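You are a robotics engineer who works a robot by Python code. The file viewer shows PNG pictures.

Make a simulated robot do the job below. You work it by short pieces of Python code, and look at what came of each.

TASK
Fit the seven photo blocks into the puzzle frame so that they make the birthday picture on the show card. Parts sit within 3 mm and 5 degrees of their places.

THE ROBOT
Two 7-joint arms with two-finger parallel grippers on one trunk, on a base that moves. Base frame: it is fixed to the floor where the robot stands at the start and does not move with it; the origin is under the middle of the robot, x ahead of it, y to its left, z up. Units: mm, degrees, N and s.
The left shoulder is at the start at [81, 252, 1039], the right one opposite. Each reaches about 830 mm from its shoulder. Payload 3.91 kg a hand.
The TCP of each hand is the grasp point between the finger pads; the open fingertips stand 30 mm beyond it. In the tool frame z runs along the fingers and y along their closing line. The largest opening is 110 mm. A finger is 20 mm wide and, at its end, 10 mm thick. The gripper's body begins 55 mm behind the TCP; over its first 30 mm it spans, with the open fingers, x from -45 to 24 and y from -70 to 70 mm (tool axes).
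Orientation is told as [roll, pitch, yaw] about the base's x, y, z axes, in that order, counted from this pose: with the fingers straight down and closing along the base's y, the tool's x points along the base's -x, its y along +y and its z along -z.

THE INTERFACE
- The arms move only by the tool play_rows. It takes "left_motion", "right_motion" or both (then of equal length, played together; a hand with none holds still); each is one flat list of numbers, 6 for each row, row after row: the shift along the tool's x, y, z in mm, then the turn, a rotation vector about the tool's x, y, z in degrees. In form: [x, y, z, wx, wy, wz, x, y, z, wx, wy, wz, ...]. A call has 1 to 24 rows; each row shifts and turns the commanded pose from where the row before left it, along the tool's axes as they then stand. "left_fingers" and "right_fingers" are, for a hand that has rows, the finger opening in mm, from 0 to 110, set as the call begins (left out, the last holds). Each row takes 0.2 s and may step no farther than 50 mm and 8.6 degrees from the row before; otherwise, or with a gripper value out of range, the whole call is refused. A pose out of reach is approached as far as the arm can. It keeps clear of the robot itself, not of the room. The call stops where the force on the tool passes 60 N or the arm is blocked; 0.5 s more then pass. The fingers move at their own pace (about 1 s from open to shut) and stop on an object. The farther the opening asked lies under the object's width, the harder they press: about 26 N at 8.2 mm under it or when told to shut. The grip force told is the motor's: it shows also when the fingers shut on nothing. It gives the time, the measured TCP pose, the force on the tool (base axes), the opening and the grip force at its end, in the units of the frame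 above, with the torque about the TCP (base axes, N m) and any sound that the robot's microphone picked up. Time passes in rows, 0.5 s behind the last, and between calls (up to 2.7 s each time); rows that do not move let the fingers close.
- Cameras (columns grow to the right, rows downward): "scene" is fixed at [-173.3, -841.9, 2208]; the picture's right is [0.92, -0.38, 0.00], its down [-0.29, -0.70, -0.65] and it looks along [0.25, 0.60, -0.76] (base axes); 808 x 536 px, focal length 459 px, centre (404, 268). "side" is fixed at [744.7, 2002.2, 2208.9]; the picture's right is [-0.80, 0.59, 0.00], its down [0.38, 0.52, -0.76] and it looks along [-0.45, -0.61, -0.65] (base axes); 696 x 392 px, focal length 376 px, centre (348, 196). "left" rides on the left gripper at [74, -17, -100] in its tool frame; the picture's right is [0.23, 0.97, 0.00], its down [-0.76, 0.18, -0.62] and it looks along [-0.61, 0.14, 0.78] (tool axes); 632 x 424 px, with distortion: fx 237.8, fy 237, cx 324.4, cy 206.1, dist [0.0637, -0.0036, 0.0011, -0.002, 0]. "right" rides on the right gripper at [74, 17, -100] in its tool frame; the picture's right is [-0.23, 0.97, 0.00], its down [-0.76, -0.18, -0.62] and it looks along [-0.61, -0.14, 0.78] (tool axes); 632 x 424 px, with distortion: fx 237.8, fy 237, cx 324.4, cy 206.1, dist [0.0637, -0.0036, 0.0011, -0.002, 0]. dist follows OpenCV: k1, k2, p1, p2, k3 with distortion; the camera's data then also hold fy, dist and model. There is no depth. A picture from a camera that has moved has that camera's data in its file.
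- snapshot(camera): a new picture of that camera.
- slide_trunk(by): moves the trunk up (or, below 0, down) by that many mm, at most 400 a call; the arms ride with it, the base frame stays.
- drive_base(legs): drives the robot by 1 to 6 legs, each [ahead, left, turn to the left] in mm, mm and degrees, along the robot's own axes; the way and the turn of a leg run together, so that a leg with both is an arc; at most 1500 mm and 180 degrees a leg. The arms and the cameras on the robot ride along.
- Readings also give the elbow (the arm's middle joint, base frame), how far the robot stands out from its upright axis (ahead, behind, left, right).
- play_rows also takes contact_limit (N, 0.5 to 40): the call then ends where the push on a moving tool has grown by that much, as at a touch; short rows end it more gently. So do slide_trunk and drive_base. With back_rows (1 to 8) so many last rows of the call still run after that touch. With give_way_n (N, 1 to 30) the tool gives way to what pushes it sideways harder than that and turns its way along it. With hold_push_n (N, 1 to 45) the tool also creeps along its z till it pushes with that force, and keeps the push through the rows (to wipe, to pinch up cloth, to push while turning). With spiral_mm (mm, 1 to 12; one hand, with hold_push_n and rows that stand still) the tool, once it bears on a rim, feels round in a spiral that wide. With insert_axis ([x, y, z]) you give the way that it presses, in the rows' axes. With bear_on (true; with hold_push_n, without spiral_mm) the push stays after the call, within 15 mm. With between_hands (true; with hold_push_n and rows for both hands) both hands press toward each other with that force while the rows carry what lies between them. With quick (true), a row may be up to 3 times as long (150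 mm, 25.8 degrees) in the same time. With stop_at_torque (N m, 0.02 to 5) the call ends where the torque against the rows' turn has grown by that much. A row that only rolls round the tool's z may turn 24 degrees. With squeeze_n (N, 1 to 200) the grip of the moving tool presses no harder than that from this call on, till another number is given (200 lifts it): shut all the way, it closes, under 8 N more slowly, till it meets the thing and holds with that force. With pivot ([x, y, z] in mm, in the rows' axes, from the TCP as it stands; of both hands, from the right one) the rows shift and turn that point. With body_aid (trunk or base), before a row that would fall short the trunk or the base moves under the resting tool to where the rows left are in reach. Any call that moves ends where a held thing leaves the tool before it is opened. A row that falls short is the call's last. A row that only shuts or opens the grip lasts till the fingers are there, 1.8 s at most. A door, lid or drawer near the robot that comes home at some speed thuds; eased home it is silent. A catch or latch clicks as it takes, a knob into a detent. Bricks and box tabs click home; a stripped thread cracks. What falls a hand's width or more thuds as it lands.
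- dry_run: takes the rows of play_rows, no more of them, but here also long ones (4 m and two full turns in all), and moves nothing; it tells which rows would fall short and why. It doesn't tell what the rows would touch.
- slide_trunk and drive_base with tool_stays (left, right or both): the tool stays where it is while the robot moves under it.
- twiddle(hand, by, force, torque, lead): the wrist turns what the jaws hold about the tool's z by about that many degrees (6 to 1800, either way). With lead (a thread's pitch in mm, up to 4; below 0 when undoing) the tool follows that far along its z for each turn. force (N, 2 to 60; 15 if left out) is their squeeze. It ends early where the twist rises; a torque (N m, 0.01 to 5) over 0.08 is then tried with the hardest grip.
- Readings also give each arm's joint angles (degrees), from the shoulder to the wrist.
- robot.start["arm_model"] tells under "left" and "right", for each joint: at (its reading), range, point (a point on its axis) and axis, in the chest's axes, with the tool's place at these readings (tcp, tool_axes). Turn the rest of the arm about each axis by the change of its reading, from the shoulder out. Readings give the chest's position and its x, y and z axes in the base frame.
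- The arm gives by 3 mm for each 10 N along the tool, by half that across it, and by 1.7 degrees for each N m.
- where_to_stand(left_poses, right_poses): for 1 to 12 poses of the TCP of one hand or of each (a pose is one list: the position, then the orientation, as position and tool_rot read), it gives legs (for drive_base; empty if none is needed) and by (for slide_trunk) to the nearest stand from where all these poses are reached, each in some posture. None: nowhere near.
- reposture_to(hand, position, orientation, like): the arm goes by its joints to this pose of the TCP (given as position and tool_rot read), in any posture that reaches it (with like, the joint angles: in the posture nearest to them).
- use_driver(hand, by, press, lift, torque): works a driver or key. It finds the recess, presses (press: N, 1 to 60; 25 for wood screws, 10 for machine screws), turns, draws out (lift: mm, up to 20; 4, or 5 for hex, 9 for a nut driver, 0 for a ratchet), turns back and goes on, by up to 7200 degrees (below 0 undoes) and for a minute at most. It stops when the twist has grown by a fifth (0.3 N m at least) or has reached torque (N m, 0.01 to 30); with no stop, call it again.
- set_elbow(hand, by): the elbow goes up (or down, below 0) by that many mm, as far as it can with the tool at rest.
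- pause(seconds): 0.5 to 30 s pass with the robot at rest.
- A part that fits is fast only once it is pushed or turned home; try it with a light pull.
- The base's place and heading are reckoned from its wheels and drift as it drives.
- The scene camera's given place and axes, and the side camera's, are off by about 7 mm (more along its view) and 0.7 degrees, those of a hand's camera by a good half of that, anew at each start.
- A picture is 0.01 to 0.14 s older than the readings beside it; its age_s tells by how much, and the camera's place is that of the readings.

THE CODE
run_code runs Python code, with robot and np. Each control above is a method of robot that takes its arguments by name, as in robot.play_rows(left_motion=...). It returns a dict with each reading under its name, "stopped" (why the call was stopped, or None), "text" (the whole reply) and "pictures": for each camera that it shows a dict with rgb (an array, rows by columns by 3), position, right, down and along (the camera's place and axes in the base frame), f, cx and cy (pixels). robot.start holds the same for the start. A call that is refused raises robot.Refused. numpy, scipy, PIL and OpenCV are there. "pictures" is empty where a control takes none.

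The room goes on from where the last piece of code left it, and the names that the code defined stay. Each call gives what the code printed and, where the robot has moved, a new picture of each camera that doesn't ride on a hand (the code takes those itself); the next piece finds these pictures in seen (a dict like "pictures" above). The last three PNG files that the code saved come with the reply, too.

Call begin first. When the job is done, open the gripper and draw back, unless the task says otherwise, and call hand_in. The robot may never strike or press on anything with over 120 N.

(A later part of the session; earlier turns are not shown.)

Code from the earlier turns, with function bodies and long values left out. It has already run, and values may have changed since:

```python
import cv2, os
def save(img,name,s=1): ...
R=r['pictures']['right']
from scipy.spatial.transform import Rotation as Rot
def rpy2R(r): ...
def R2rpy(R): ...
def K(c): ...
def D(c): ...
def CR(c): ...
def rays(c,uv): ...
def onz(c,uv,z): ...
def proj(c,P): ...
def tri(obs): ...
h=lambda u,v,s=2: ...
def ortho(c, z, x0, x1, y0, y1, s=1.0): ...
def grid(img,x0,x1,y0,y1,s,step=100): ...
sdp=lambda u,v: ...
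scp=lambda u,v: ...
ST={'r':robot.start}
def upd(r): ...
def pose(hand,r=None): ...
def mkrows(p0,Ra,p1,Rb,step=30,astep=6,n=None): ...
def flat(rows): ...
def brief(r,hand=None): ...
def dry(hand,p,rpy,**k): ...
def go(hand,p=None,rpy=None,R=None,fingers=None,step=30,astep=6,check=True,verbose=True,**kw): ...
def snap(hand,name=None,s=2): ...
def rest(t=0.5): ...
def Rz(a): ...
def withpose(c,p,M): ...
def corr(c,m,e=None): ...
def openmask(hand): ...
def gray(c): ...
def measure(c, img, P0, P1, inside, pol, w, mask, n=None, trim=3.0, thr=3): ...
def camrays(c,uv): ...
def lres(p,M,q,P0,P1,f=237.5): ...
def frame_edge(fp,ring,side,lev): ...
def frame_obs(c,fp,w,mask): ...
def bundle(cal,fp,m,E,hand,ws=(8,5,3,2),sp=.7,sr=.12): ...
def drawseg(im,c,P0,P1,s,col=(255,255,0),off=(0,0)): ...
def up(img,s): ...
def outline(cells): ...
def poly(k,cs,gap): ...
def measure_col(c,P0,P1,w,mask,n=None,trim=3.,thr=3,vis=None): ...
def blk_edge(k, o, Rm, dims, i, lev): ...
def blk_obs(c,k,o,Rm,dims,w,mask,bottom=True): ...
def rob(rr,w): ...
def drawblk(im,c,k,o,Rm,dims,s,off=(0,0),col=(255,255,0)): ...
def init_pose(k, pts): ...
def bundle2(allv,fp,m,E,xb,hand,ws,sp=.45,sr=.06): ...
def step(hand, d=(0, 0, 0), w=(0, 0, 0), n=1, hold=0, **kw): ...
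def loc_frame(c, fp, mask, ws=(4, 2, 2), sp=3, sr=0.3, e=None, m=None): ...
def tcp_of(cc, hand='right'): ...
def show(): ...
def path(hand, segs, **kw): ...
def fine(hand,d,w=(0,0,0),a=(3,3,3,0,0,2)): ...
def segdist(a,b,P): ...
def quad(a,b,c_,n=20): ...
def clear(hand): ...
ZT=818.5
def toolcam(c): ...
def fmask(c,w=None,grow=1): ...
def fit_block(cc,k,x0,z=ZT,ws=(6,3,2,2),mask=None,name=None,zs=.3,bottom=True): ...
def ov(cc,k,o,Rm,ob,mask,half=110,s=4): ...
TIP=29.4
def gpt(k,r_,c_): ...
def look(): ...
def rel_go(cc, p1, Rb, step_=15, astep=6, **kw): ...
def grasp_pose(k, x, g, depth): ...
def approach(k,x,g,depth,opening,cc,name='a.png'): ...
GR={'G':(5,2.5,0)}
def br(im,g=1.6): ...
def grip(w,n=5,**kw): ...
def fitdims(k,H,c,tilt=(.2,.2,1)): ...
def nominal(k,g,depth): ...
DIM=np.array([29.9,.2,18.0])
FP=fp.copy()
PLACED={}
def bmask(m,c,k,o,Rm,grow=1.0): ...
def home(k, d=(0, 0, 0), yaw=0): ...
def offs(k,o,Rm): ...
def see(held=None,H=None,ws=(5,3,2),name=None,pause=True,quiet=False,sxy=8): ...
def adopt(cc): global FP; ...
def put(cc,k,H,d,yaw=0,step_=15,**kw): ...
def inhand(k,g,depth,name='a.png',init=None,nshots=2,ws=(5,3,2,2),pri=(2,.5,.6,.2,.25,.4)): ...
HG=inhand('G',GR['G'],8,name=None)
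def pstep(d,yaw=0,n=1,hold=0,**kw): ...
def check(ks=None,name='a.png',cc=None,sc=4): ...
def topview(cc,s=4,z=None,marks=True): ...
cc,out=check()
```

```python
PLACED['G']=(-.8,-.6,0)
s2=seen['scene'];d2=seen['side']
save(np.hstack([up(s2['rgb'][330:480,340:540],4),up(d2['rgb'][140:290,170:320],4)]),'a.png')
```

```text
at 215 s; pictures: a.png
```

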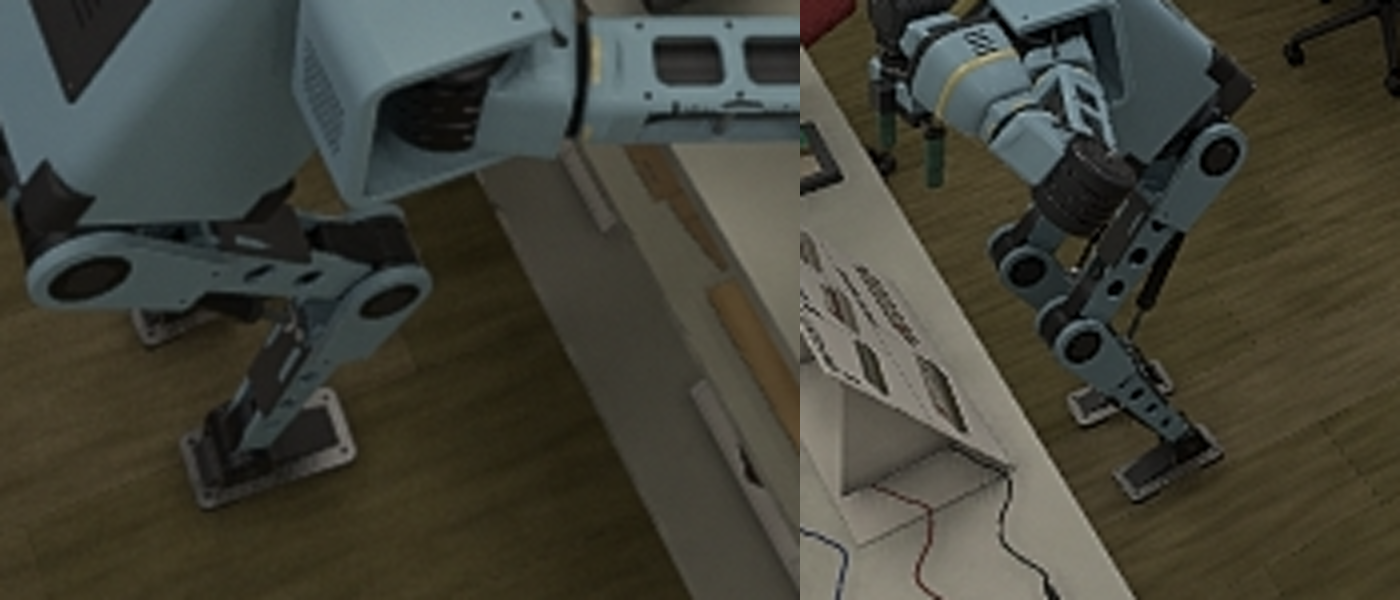

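```python
p=(388/4+340,293/4+330);d=rays(s2,[p])[0];t=(-165-s2['position'][1])/d[1];print('knee centre',s2['position']+t*d)
p=(355/4+340,455/4+330);print('toe',onz(s2,[p],10))
p=((1080-800)/4+170,343/4+140);d=rays(d2,[p])[0];t=(165-d2['position'][1])/d[1];print('knee centre',d2['position']+t*d)
# shelf edge: a line along y, seen by the scene camera and the left hand camera at the start
def plane(c,a,b):
    r_=rays(c,[a,b]);n=np.cross(r_[0],r_[1]);return n,n@c['position']
n1,k1=plane(s2,(497/4+340,207/4+330),(690/4+340,598/4+330));n2,k2=plane(R,h(400,205),h(1200,5))
for y in(0,-300): print('shelf edge',np.linalg.solve([n1,n2,[0,1,0]],[k1,k2,y]))
```

```text
knee centre [ 250.34514161 -165.          461.09005025]
toe [[ 237.20113241 -158.65631661   10.        ]]
knee centre [269.28443719 165.         460.41378236]
shelf edge [488.72893453   0.         171.52589781]
shelf edge [ 485.83041961 -300.          142.11358248]
at 215 s; pictures: none, as the robot has not moved
```

```python
go('left',[470,330,1120],[0,-35,10])
go('right',[650,-380,950],[0,0,-60],verbose=False)
r=upd(robot.drive_base(legs=[[100,0,0]]));brief(r)
go('right',[830,-420,930],[0,0,-118]);clear('right')
go('right',[900,-420,915],[0,0,-118],step=12,contact_limit=10);clear('right')
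cc=look();save(br(cc['rgb']),'a.png',2)
b=(850,990,-470,-330)
save(grid(br(ortho(cc,818.5,*b,5),1.5),*b,5,20),'b.png')
```

```text
t=216.5 stop=None base=[150.7, -0.8, -1.0] chest=[212.5, 0.2, 1060.6]
 left p=[469.6, 330.8, 1121.9] rot=[0.4, -35.0, 9.9] F=[0.1, 0.4, 0.8] w=110.2 g=0.0 elbow=[325.8, 567.1, 1107.3] q=[147.0, 76.0, -50.6, 141.4, -70.4, 115.9, -103.5]
t=224.3 stop=stopped in leg 1: the robot was blocked (the scanner: something stands in the base's way); the commanded pose is now the measured one base=[235.0, -3.5, -1.2] chest=[293.8, -1.3, 1062.3]
 left p=[552.7, 327.8, 1121.5] rot=[0.4, -35.0, 9.9] F=[1.1, -0.2, 0.0] w=110.2 g=0.0 elbow=[406.3, 567.3, 1109.8] q=[146.6, 76.3, -50.8, 141.8, -70.6, 115.5, -103.6]
 right p=[732.9, -381.6, 951.9] rot=[-0.1, 0.1, -60.0] F=[-0.3, -0.3, 0.1] w=109.9 g=0.0 elbow=[477.8, -540.4, 1059.2] q=[122.3, 62.4, -74.0, 100.8, -87.1, 105.4, -82.2]
t=226.8 stop=None base=[235.0, -3.5, -1.2] chest=[293.7, -1.4, 1062.3]
 right p=[830.3, -419.6, 930.5] rot=[-0.3, -0.3, -118.1] F=[0.9, 0.9, 0.9] w=109.9 g=0.1 elbow=[538.7, -495.2, 1054.6] q=[121.4, 49.8, -75.0, 71.6, -95.4, 103.2, -41.9]
 axis distances (upper, fore, hand): {'outlet': [621, 723, 722], 'monitor': [868, 746, 737], 'show': [480, 240, 192]}
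t=230.5 stop=None base=[235.0, -3.5, -1.2] chest=[293.8, -1.3, 1062.3]
 right p=[900.1, -420.8, 913.9] rot=[0.1, 0.2, -117.9] F=[0.4, 0.1, 1.0] w=109.9 g=0.1 elbow=[591.6, -423.9, 1063.2] q=[123.1, 34.7, -76.8, 42.7, -99.5, 98.9, -55.8]
 axis distances (upper, fore, hand): {'outlet': [621, 708, 741], 'monitor': [824, 736, 729], 'show': [408, 198, 168]}
at 231 s; pictures: scene, side, a.png, b.png
```

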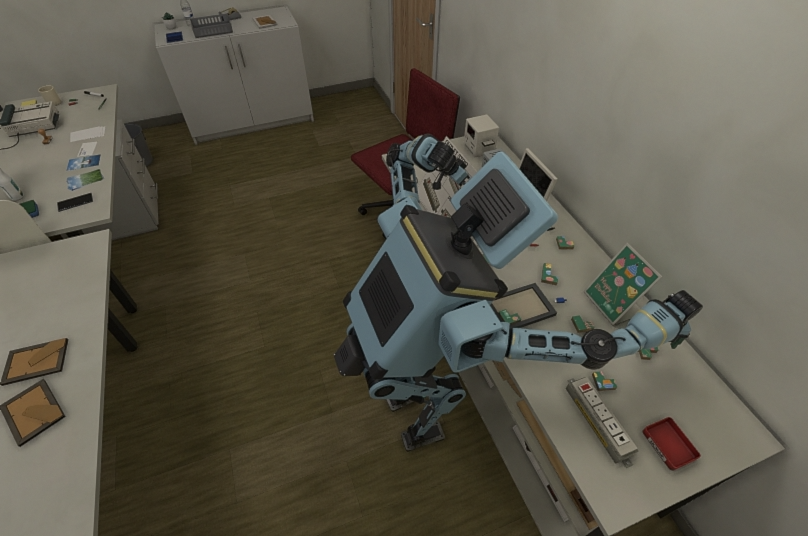

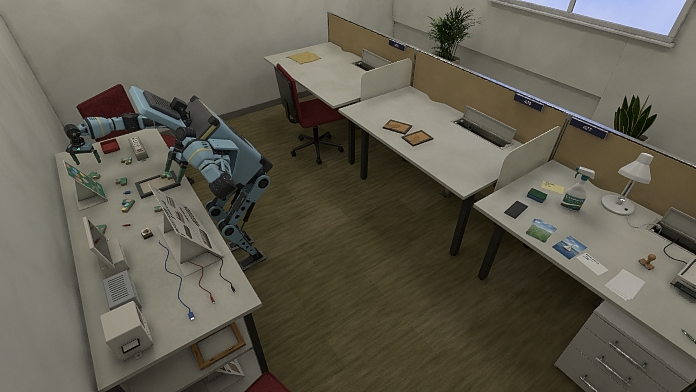

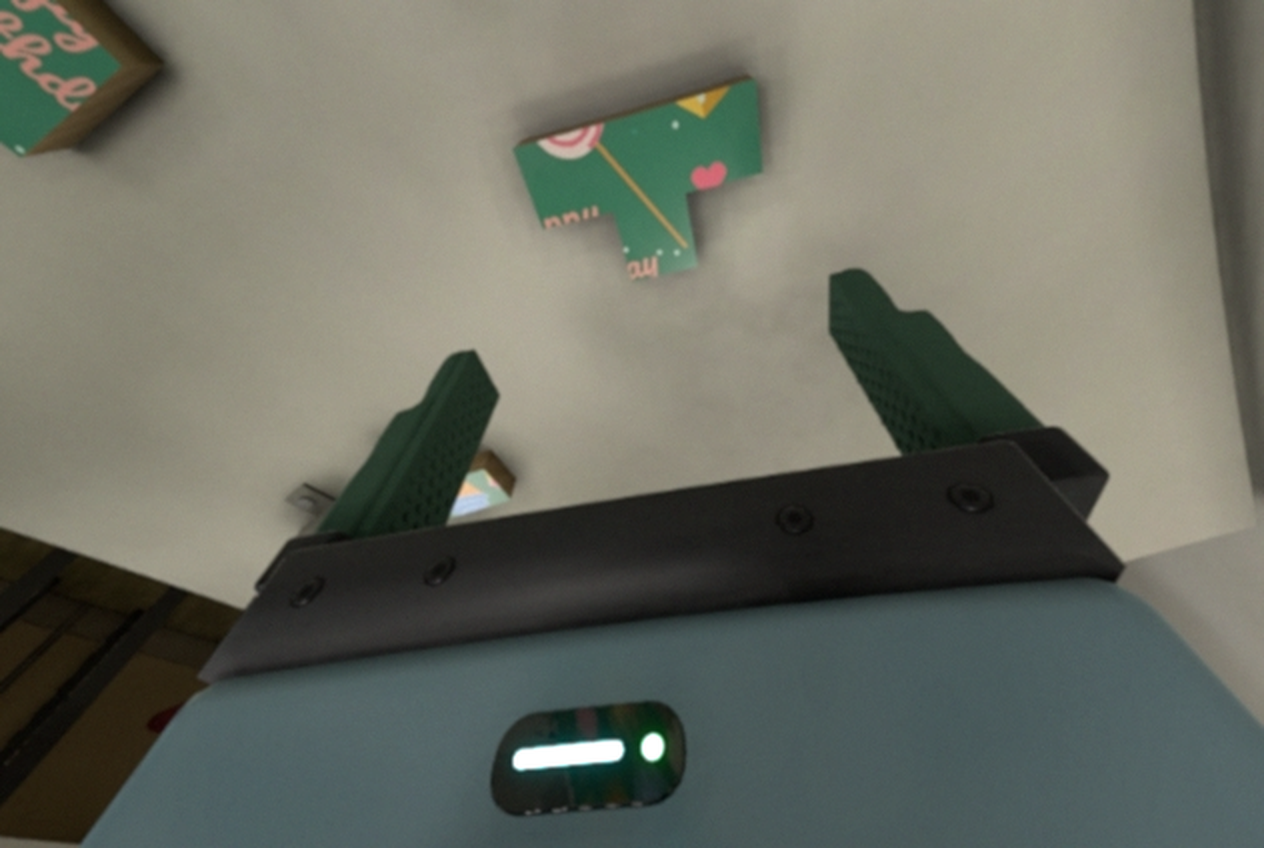

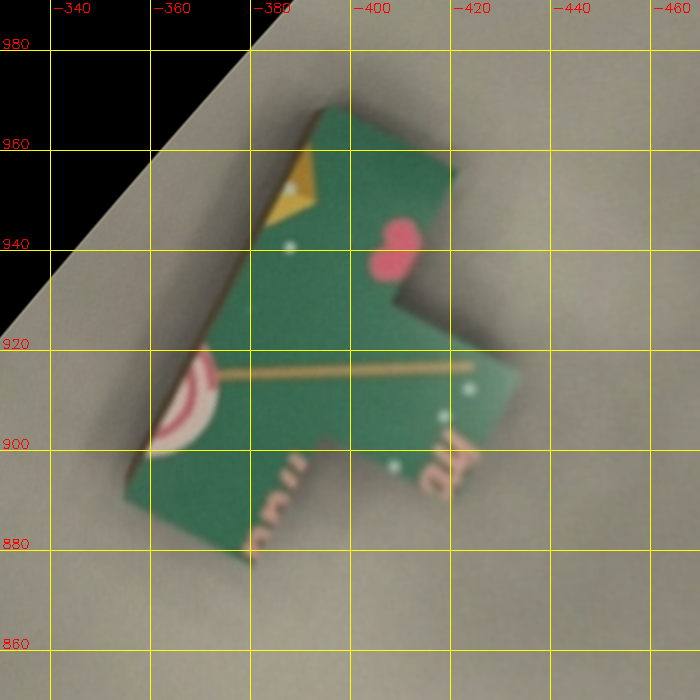

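```python
x0=init_pose('D',[((0,1),(890,-355)),((0,-2),(969,-395)),((-2,-1),(915,-434))])
xD=fit_block(cc,'D',x0,zs=.5)
GR['D']=(3,2,180)
cc,xD=approach('D',xD,GR['D'],8,106,cc);clear('right')
```

```text
D pose [ 920.38 -393.53   59.71  818.94] rms 0.51 n 63
D pose [ 919.02 -394.87   60.41  818.85] rms 0.49 n 104
D pose [ 919.28 -395.91   62.41  817.53] rms 0.24 n 124
error in tool axes [-0.86  0.03 -0.16] [ 0.07  0.   -2.56]
t=236.8 stop=None base=[235.0, -3.5, -1.2] chest=[293.8, -1.3, 1062.3]
 right p=[922.6, -387.3, 838.2] rot=[-0.1, -0.1, -120.1] F=[0.5, 0.0, 0.1] w=106.2 g=0.0 elbow=[614.6, -384.7, 1029.1] q=[117.3, 26.6, -78.0, 32.8, -100.8, 91.1, -55.4]
 axis distances (upper, fore, hand): {'outlet': [619, 669, 718], 'monitor': [778, 696, 694], 'show': [360, 143, 132]}
at 237 s; pictures: scene, side, a.png
```

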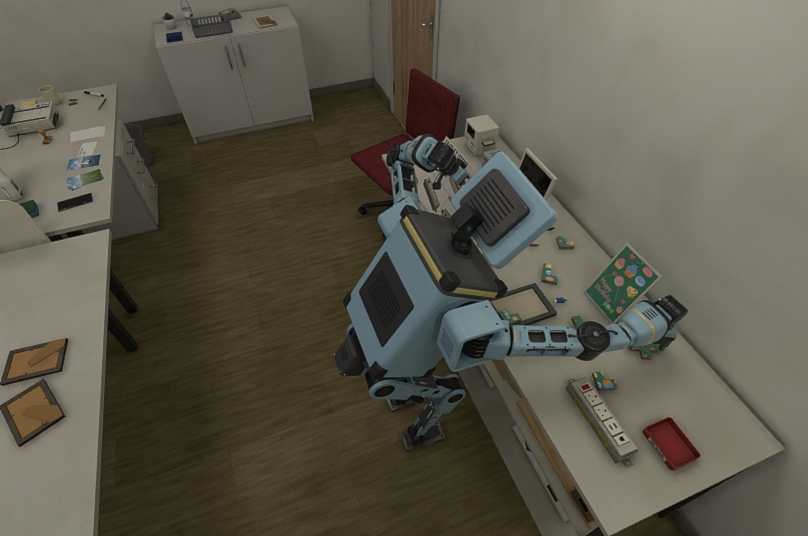

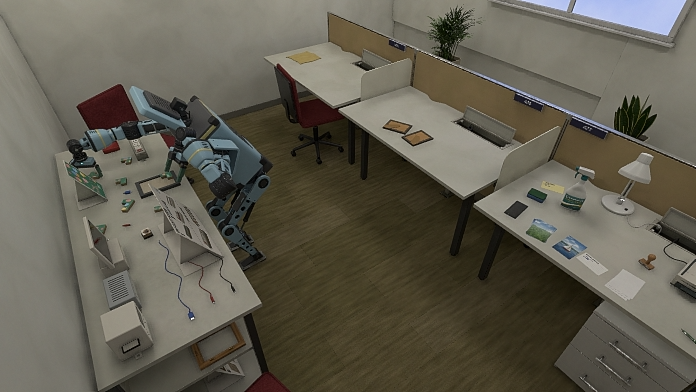

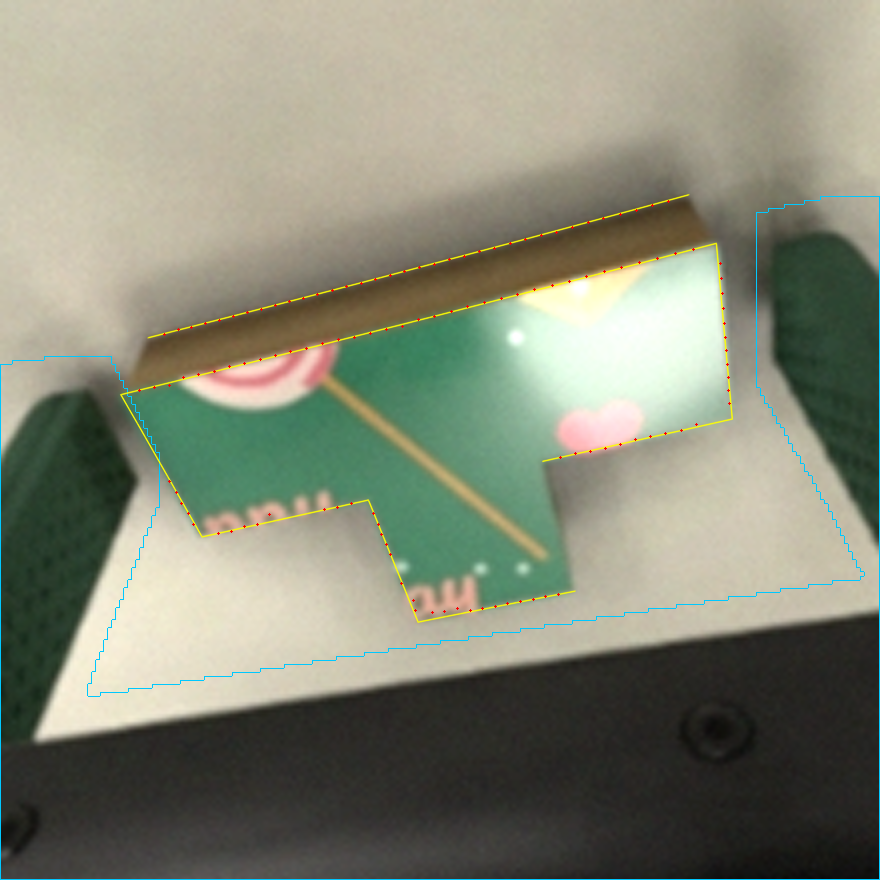

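```python
def refine(k,x,g,depth,cc,name=None):
    rel_go(cc,*grasp_pose(k,x,g,depth),step_=3,contact_limit=4)
    cc=look();x=fit_block(cc,k,x,zs=1.0,ws=(4,2,2),name=name)
    p,Rg=grasp_pose(k,x,g,depth);p0,Ra=tcp_of(cc)
    print('error in tool axes',np.round(Ra.T@(p-p0),2),np.round(Rot.from_matrix(Ra.T@Rg).as_rotvec(degrees=True),2))
    return cc,x
def h_init(k,x,cc,g):
    # block in the tool at the grasp: centred and squared by the pads
    p0,Ra=tcp_of(cc);o=Ra.T@(np.r_[x[:2],x[3]]-p0);Rb=Ra.T@Rz(x[2]);Rn=rpy2R([0,0,g[2]]).T
    rv=Rot.from_matrix(Rb@Rn.T).as_rotvec();rv[2]=0;rv[0]*=.5
    gp=o+Rb@gpt(k,g[0],g[1]);gp[1]=-.3
    Rb=Rot.from_rotvec(rv).as_matrix()@Rn
    print('grip depth',round(TIP-gp[2],2))
    return gp-Rb@gpt(k,g[0],g[1]),Rb
cc,xD=refine('D',xD,GR['D'],8,cc)
H0=h_init('D',xD,cc,GR['D'])
grip(78)
step('right',(0,0,10),n=3);step('right',(-20,-25,60),n=6);brief(ST['r'],'right')
HD=inhand('D',GR['D'],8,init=H0)
```

```text
D pose [ 919.36 -396.72   62.63  817.68] rms 0.28 n 123
error in tool axes [ 0.09 -0.18 -0.19] [0.   0.15 0.25]
grip depth 8.19
width 88.4 grip 26.3 F [0.2, 0.27, -0.22] None
t=241.9 stop=None base=[235.0, -3.5, -1.2] chest=[293.8, -1.4, 1062.3]
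 right p=[900.9, -412.4, 909.6] rot=[0.1, -0.1, -117.3] F=[0.4, -0.2, 1.0] w=88.4 g=25.6 elbow=[597.4, -421.9, 1057.7] q=[122.7, 34.1, -77.1, 43.1, -99.6, 98.6, -55.5]
in hand off [-0.11 -0.01  0.11 -0.05 -0.1   0.17] sd [0.23 0.18 0.38 0.19 0.21 0.17] rms 0.22 112
at 242 s; pictures: scene, side, a.png
```

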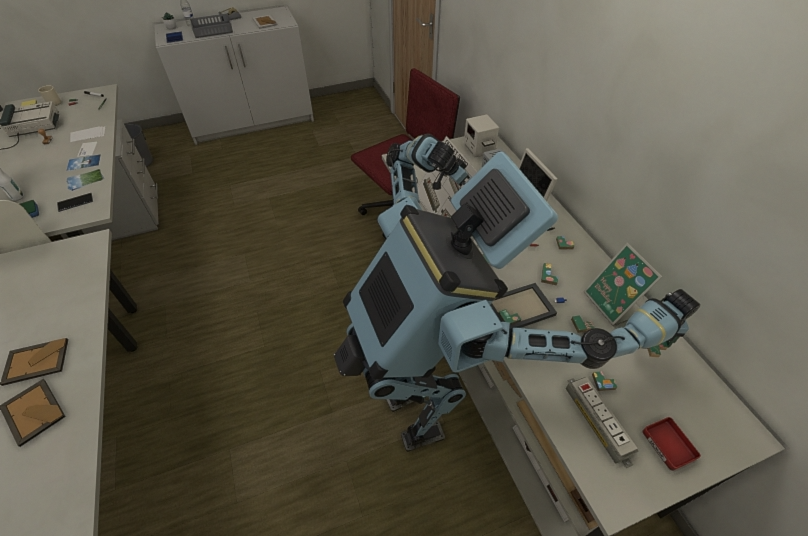

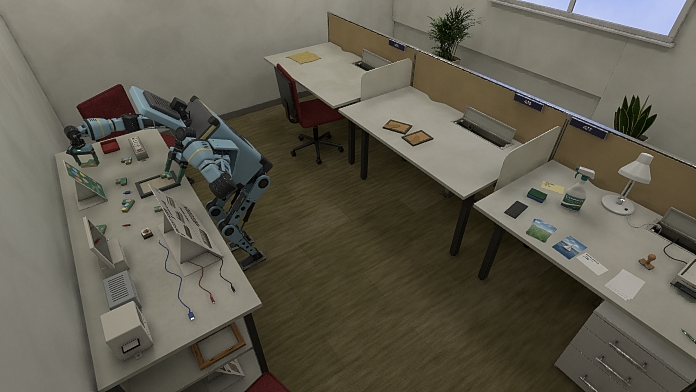

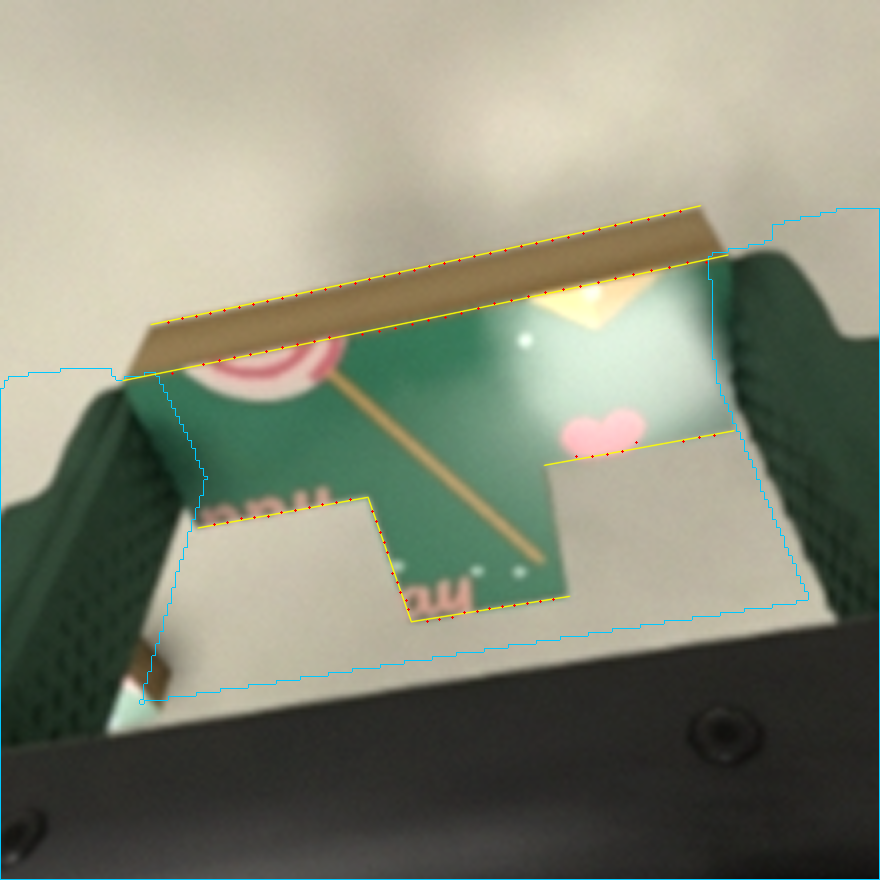

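```python
go('right',[760,-380,935],[0,0,-130],verbose=False)
go('right',[615,-88,915],[0,0,-181.8])
cc=see('D',HD,ws=(9,6,3,2));adopt(cc)
cc=see('D',HD,pause=False)
put(cc,'D',HD,(3,3,26))
cc=see('D',HD,name='a.png');brief(ST['r'],'right')
```

```text
t=246.4 stop=None base=[235.1, -3.5, -1.2] chest=[295.4, -3.3, 1059.7]
 right p=[616.8, -88.2, 918.7] rot=[-0.4, -0.3, 178.2] F=[0.6, -0.3, -0.2] w=88.4 g=26.0 elbow=[612.7, -393.5, 1050.9] q=[122.9, 28.4, -78.0, 123.5, -83.4, 99.6, 96.4]
  frame fit e [-1.94  0.2  -0.11  0.    0.09  0.04] sd [0.32 0.31 0.15 0.07] rms 0.15 145
D off (X,Y,z,rx,ry,yaw) [16.21  4.66 67.72  0.23  0.19 -0.11] F [-0.18, 0.11, -0.29] M [-0.03, 0.0, -0.01]
frame now [616.87 -77.24  -1.8 ]
  frame fit e [ 0.02  0.01 -0.12  0.    0.09  0.  ] sd [0.32 0.31 0.15 0.07] rms 0.14 145
D off (X,Y,z,rx,ry,yaw) [16.22  4.67 67.72  0.23  0.2  -0.11] F [-0.18, 0.11, -0.29] M [-0.03, 0.0, -0.01]
  frame fit e [ 0.49  0.47 -0.2   0.    0.01  0.03] sd [0.47 0.27 0.13 0.08] rms 0.09 103
D off (X,Y,z,rx,ry,yaw) [ 2.55  3.15 25.92  0.14 -0.28 -0.08] F [0.12, 0.04, -0.54] M [0.02, 0.0, -0.03]
t=248.3 stop=None base=[235.0, -3.5, -1.2] chest=[295.4, -3.2, 1059.7]
 right p=[603.5, -88.0, 876.3] rot=[-0.2, 0.2, 178.2] F=[-0.5, 0.1, -0.9] w=88.4 g=25.7 elbow=[609.7, -393.2, 1027.5] q=[118.7, 29.1, -81.6, 127.3, -89.6, 97.1, 98.6]
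at 248 s; pictures: scene, side, a.png
```

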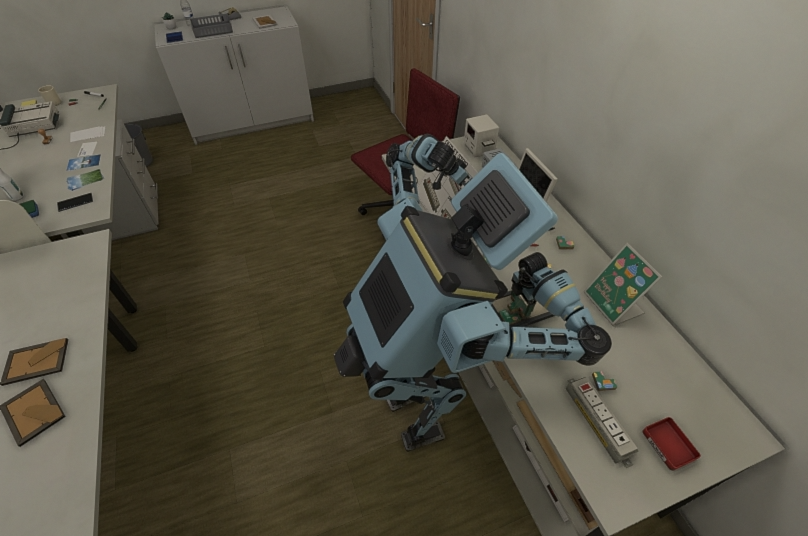

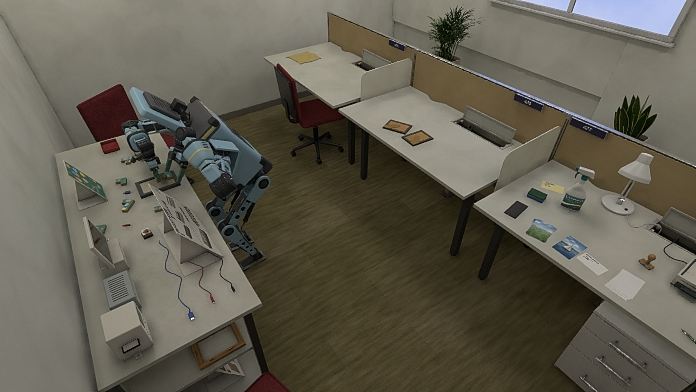

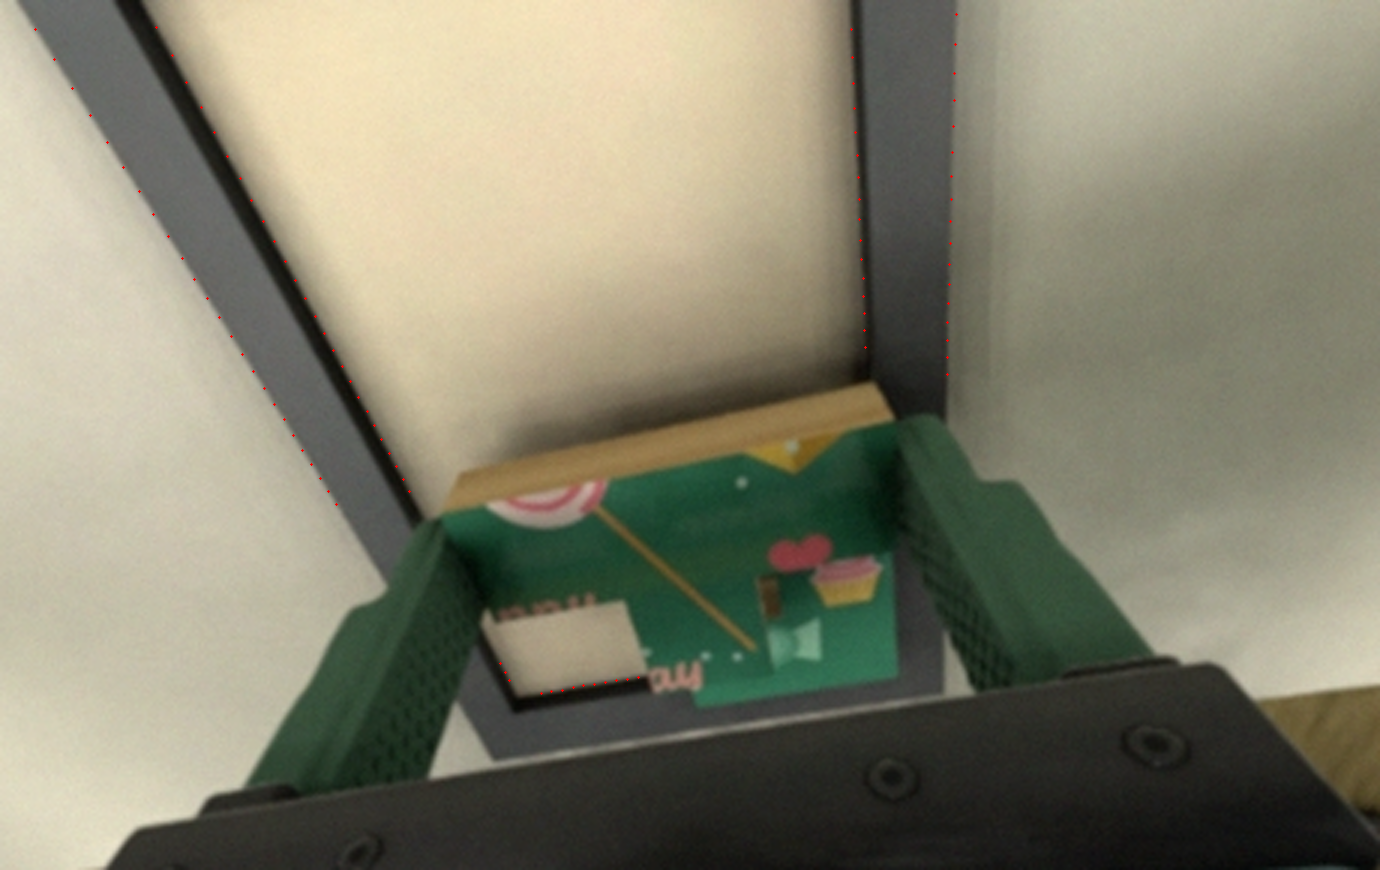

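```python
put(cc,'D',HD,(2.5,3,2.5),step_=3,contact_limit=3)
cc=see('D',HD,sxy=.7)
pstep((0.9-cc['off'][0],-cc['off'][1]-1.3,0),n=5,contact_limit=2)
cc=see('D',HD,name='a.png',sxy=.7)
```

```text
frame fit e [-0.01 -0.34  0.24  0.    0.02 -0.06] sd [0.7  0.23 0.11 0.08] rms 0.09 87
D off (X,Y,z,rx,ry,yaw) [ 2.22  3.2   3.25 -0.39 -0.18 -0.15] F [-0.06, 0.26, -0.1] M [0.02, 0.0, 0.03]
STOP: stopped in row 5 (right hand): the force on the tool changed by as much as was asked; the 
  frame fit e [ 0.01  0.2  -0.51  0.    0.01 -0.  ] sd [0.7  0.22 0.12 0.1 ] rms 0.09 84
D off (X,Y,z,rx,ry,yaw) [ 0.57 -0.7   2.92 -0.35 -0.11 -0.09] F [0.05, 0.11, -0.63] M [-0.02, -0.02, 0.02]
at 253 s; pictures: scene, side, a.png
```

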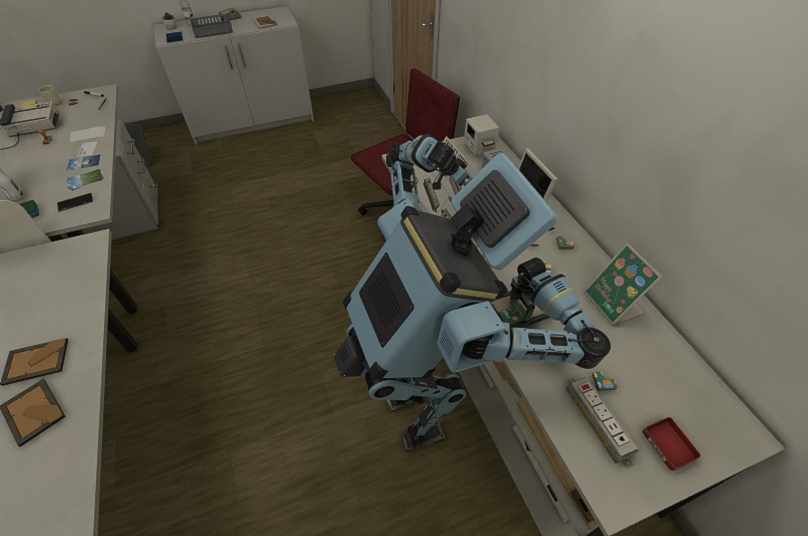

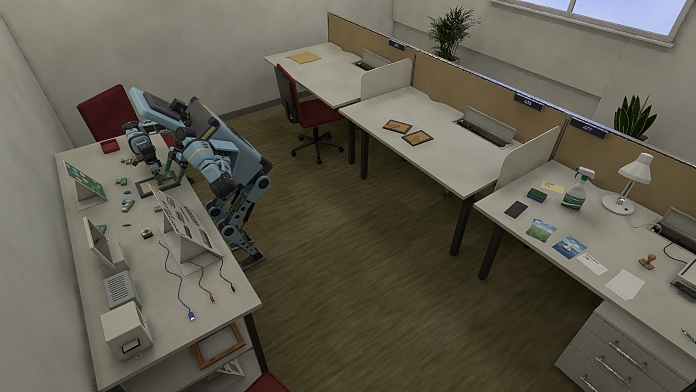

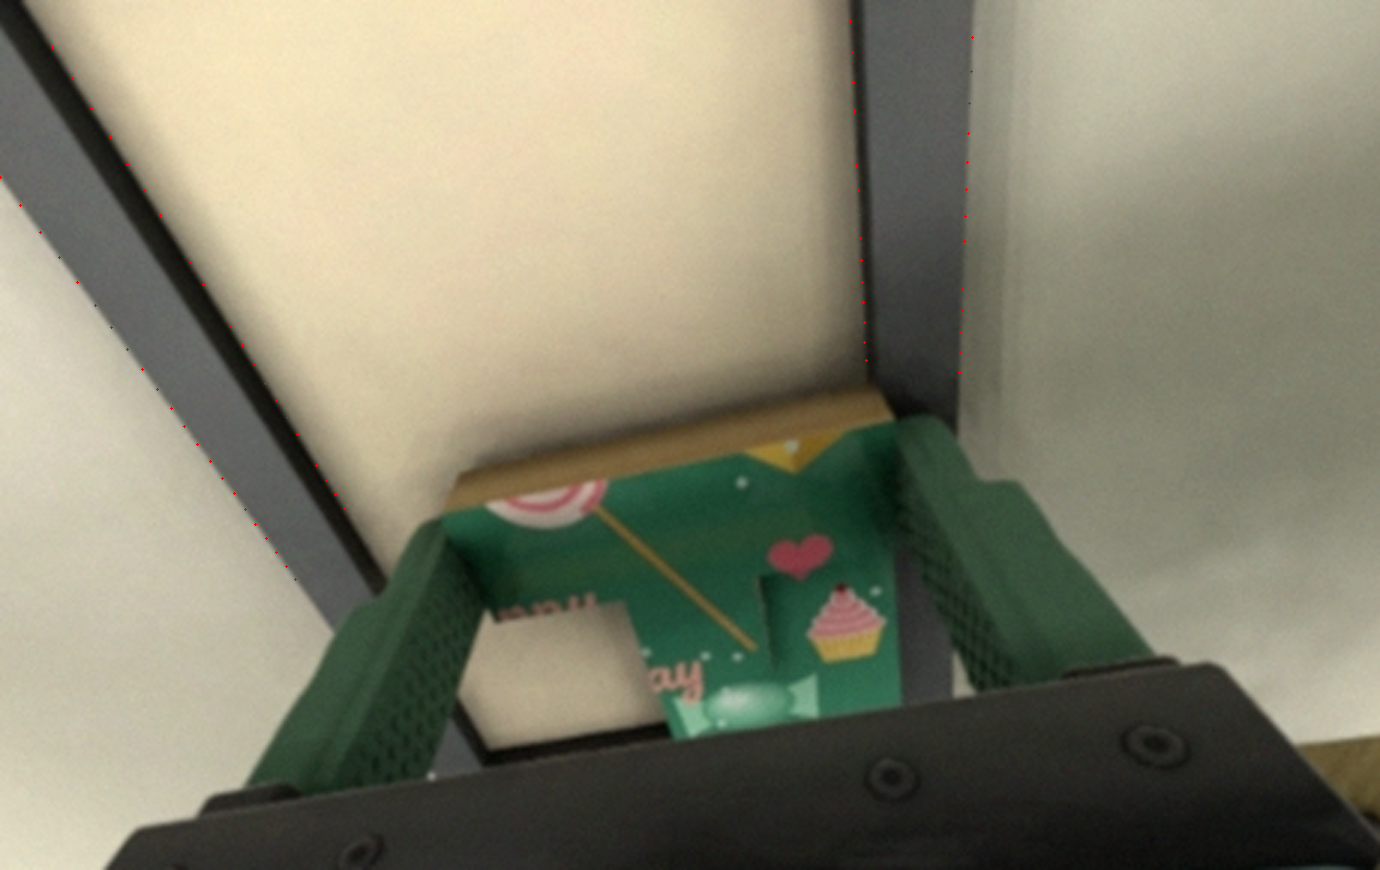

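```python
pstep((0,-.2,-4),n=5,contact_limit=3)
cc=see('D',HD,sxy=.7)
grip(100);rest()
step('right',(0,0,20),n=3)
PLACED['D']=(.5,-.6,0)
go('right',[600,-70,905],[0,0,-181.8],fingers=110,verbose=False)
cc,out=check()
```

```text
frame fit e [-0.02 -0.73 -0.24 -0.03  0.01 -0.02] sd [0.7  0.22 0.12 0.1 ] rms 0.1 81
D off (X,Y,z,rx,ry,yaw) [ 0.64 -0.7  -0.73 -0.33 -0.06 -0.08] F [0.17, -0.14, -0.25] M [0.01, 0.01, 0.0]
width 100.4 grip 0.1 F [-0.06, -0.02, -0.03] None
  frame fit e [ 1.05 -0.8  -0.15 -0.01  0.01 -0.04] sd [0.42 0.29 0.12 0.06] rms 0.1 178
G pose [ 550.52 -110.43   -1.65  830.85] rms 0.22 n 59
   -> G [-0.49 -0.38  0.2   0.15]
D pose [596.32 -92.3   -1.95 830.62] rms 0.22 n 95
   -> D [ 2.36 -0.75 -0.03 -0.15]
at 259 s; pictures: scene, side, a.png
```

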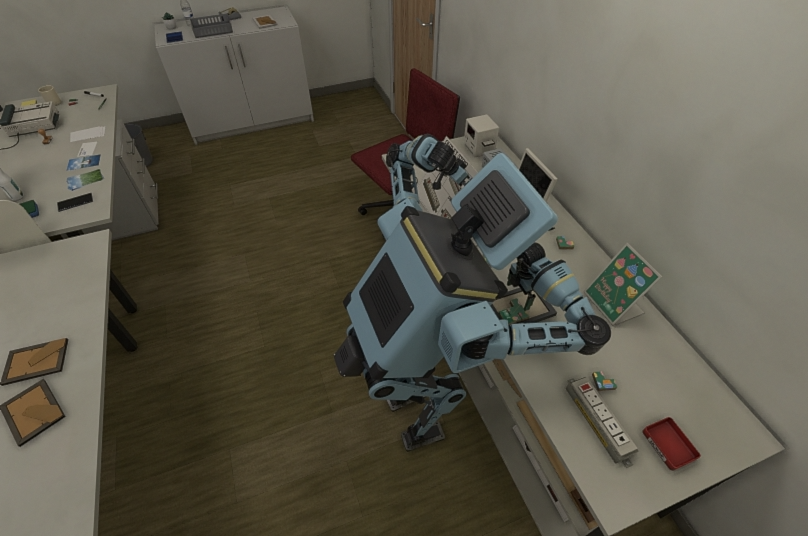

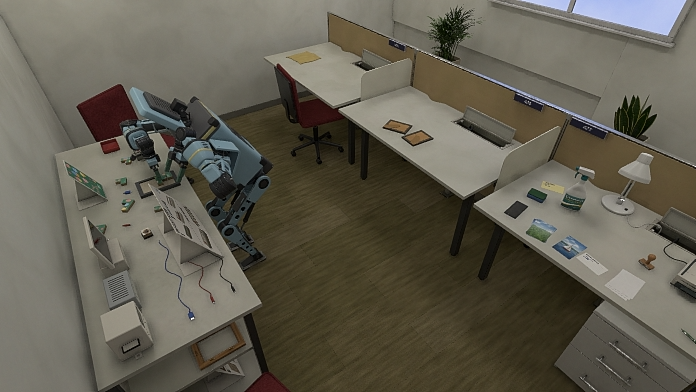

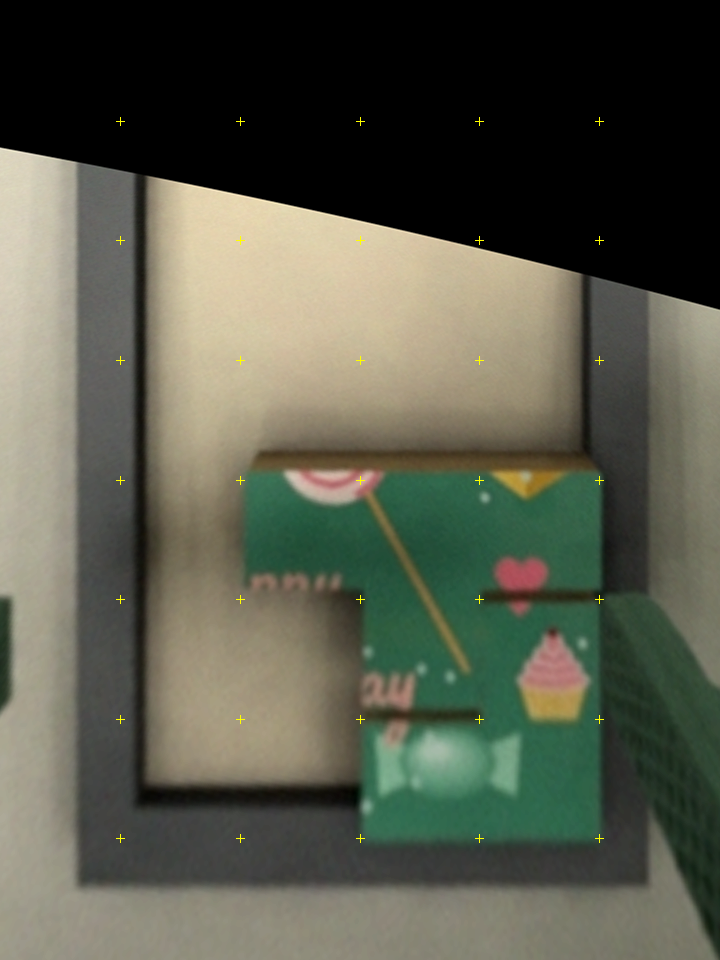

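```python
PLACED['D']=(2.2,-.7,0);FP[0]-=1.0
def autofit(cc,k,xy,yaw,z=ZT,name=None):
    # coarse search on edge strength, then the fine fit
    s=2;b=(xy[0]-90,xy[0]+90,xy[1]-90,xy[1]+90);im=ortho(cc,z,*b,s).astype(np.float32)
    g=np.sqrt(sum((cv2.Sobel(cv2.GaussianBlur(im,(0,0),1.2),cv2.CV_32F,*d)**2).sum(2) for d in((1,0),(0,1))));g=np.minimum(g,np.percentile(g,96))
    gr=np.clip((im[...,1]-im[...,0])/(im[...,1]+5),0,.25)*4
    best=[]
    for a in np.arange(yaw-14,yaw+14.1,1.):
        P=poly(k,DIM[0],DIM[1])@Rz(a)[:2,:2].T;T=np.zeros((280,280),np.float32);F_=T.copy();px=np.int32((140-P[:,::-1]*s)*8)
        cv2.polylines(T,[px],True,1,1,8,3);cv2.fillPoly(F_,[px],1,8,3)
        sc=cv2.matchTemplate(g/g.max(),T/T.sum(),cv2.TM_CCORR)+cv2.matchTemplate(gr,F_/F_.sum(),cv2.TM_CCORR)
        i,j=np.unravel_index(sc.argmax(),sc.shape);best.append((sc.max(),b[1]-(i+140.5)/s,b[3]-(j+140.5)/s,a))
    x0=max(best)[1:];print('coarse',np.round(x0,1))
    return fit_block(cc,k,x0,z=z,zs=.6,ws=(4,3,2,2),name=name)
go('right',[680,-150,930],[0,0,-140],verbose=False)
go('right',[765,-215,900],[0,0,-102],fingers=80);clear('right')
cc=look();xC=autofit(cc,'C',(780,-232),-12,name='b.png')
```

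```text
t=262.9 stop=None base=[235.0, -3.5, -1.2] chest=[295.3, -3.3, 1059.9]
 right p=[764.1, -213.8, 900.1] rot=[-0.5, 0.1, -102.1] F=[-0.5, -0.9, 0.1] w=80.3 g=0.0 elbow=[576.1, -454.4, 1040.3] q=[121.1, 40.7, -80.1, 99.1, -89.7, 98.8, -20.6]
 axis distances (upper, fore, hand): {'outlet': [621, 508, 508], 'monitor': [847, 565, 553], 'show': [425, 223, 147]}
coarse [ 784.2 -229.8  -11. ]
C pose [ 783.9  -230.    -12.25  818.33] rms 0.22 n 97
at 263 s; pictures: scene, side, b.png
```

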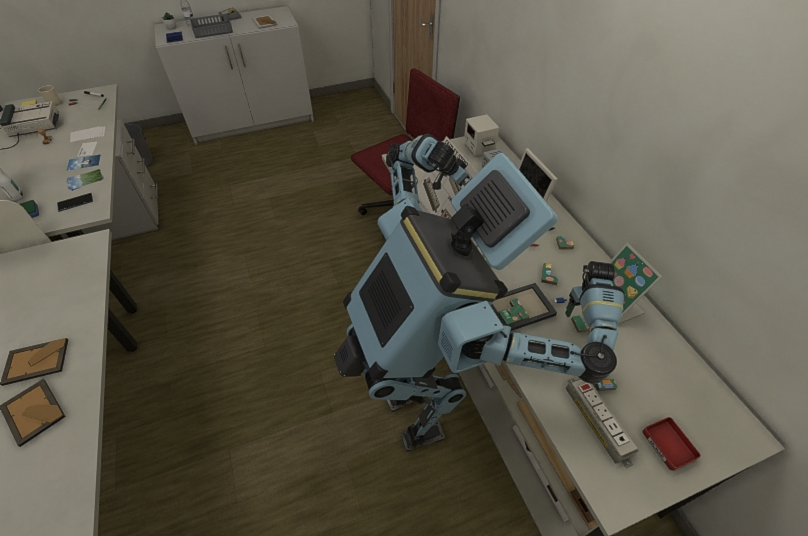

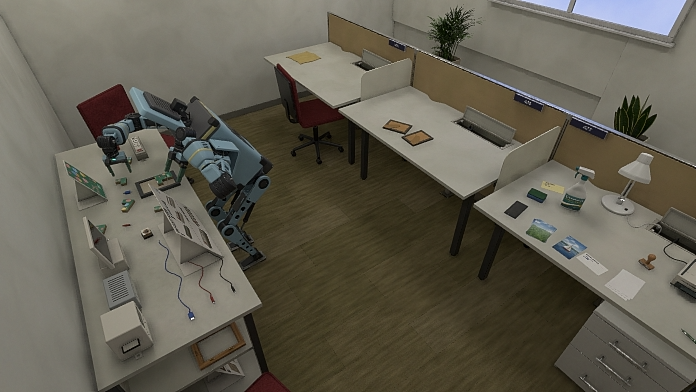

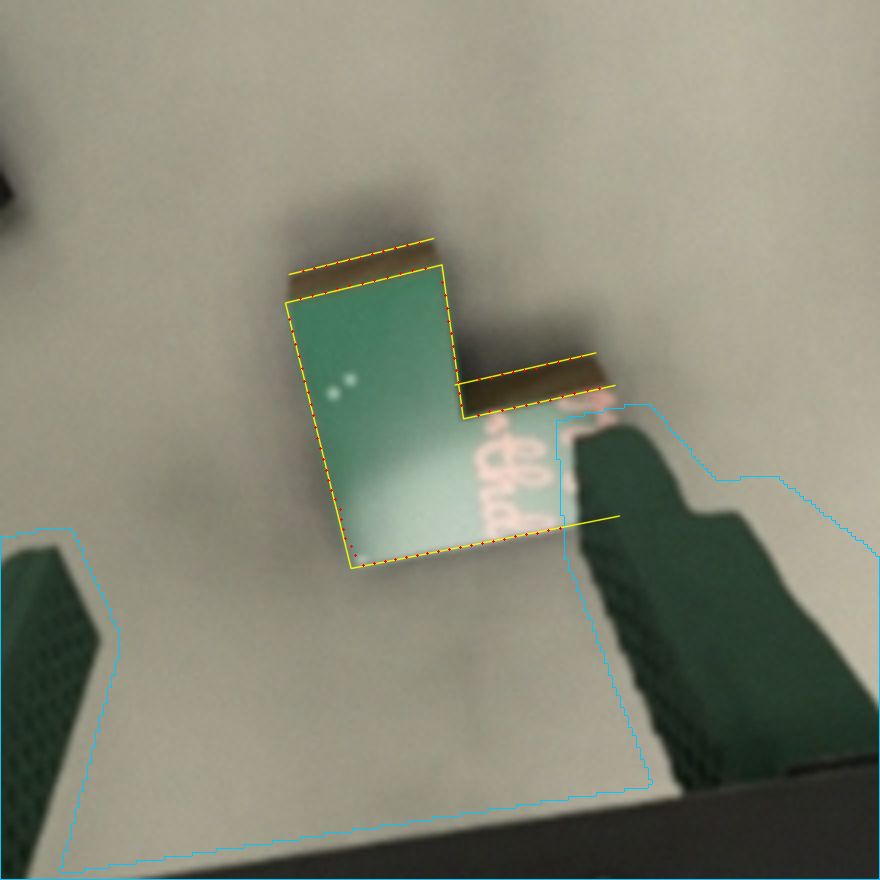

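```python
GR['C']=(5,0,-90)
cc,xC=approach('C',xC,GR['C'],8,50,cc,name='b.png')
```

```text
C pose [ 783.35 -230.21  -12.53  818.17] rms 0.26 n 64
C pose [ 783.51 -230.66  -12.2   817.07] rms 0.25 n 62
error in tool axes [ 0.11 -0.36  0.55] [ 0.03 -0.05 -0.01]
t=268.2 stop=None base=[235.0, -3.5, -1.2] chest=[294.2, -1.6, 1060.1]
 right p=[778.8, -209.6, 838.5] rot=[0.0, 0.0, -102.2] F=[0.7, 0.4, -0.6] w=50.0 g=0.0 elbow=[581.2, -448.5, 1019.9] q=[116.3, 39.0, -83.9, 96.1, -95.1, 92.4, -22.1]
at 268 s; pictures: scene, side, b.png
```

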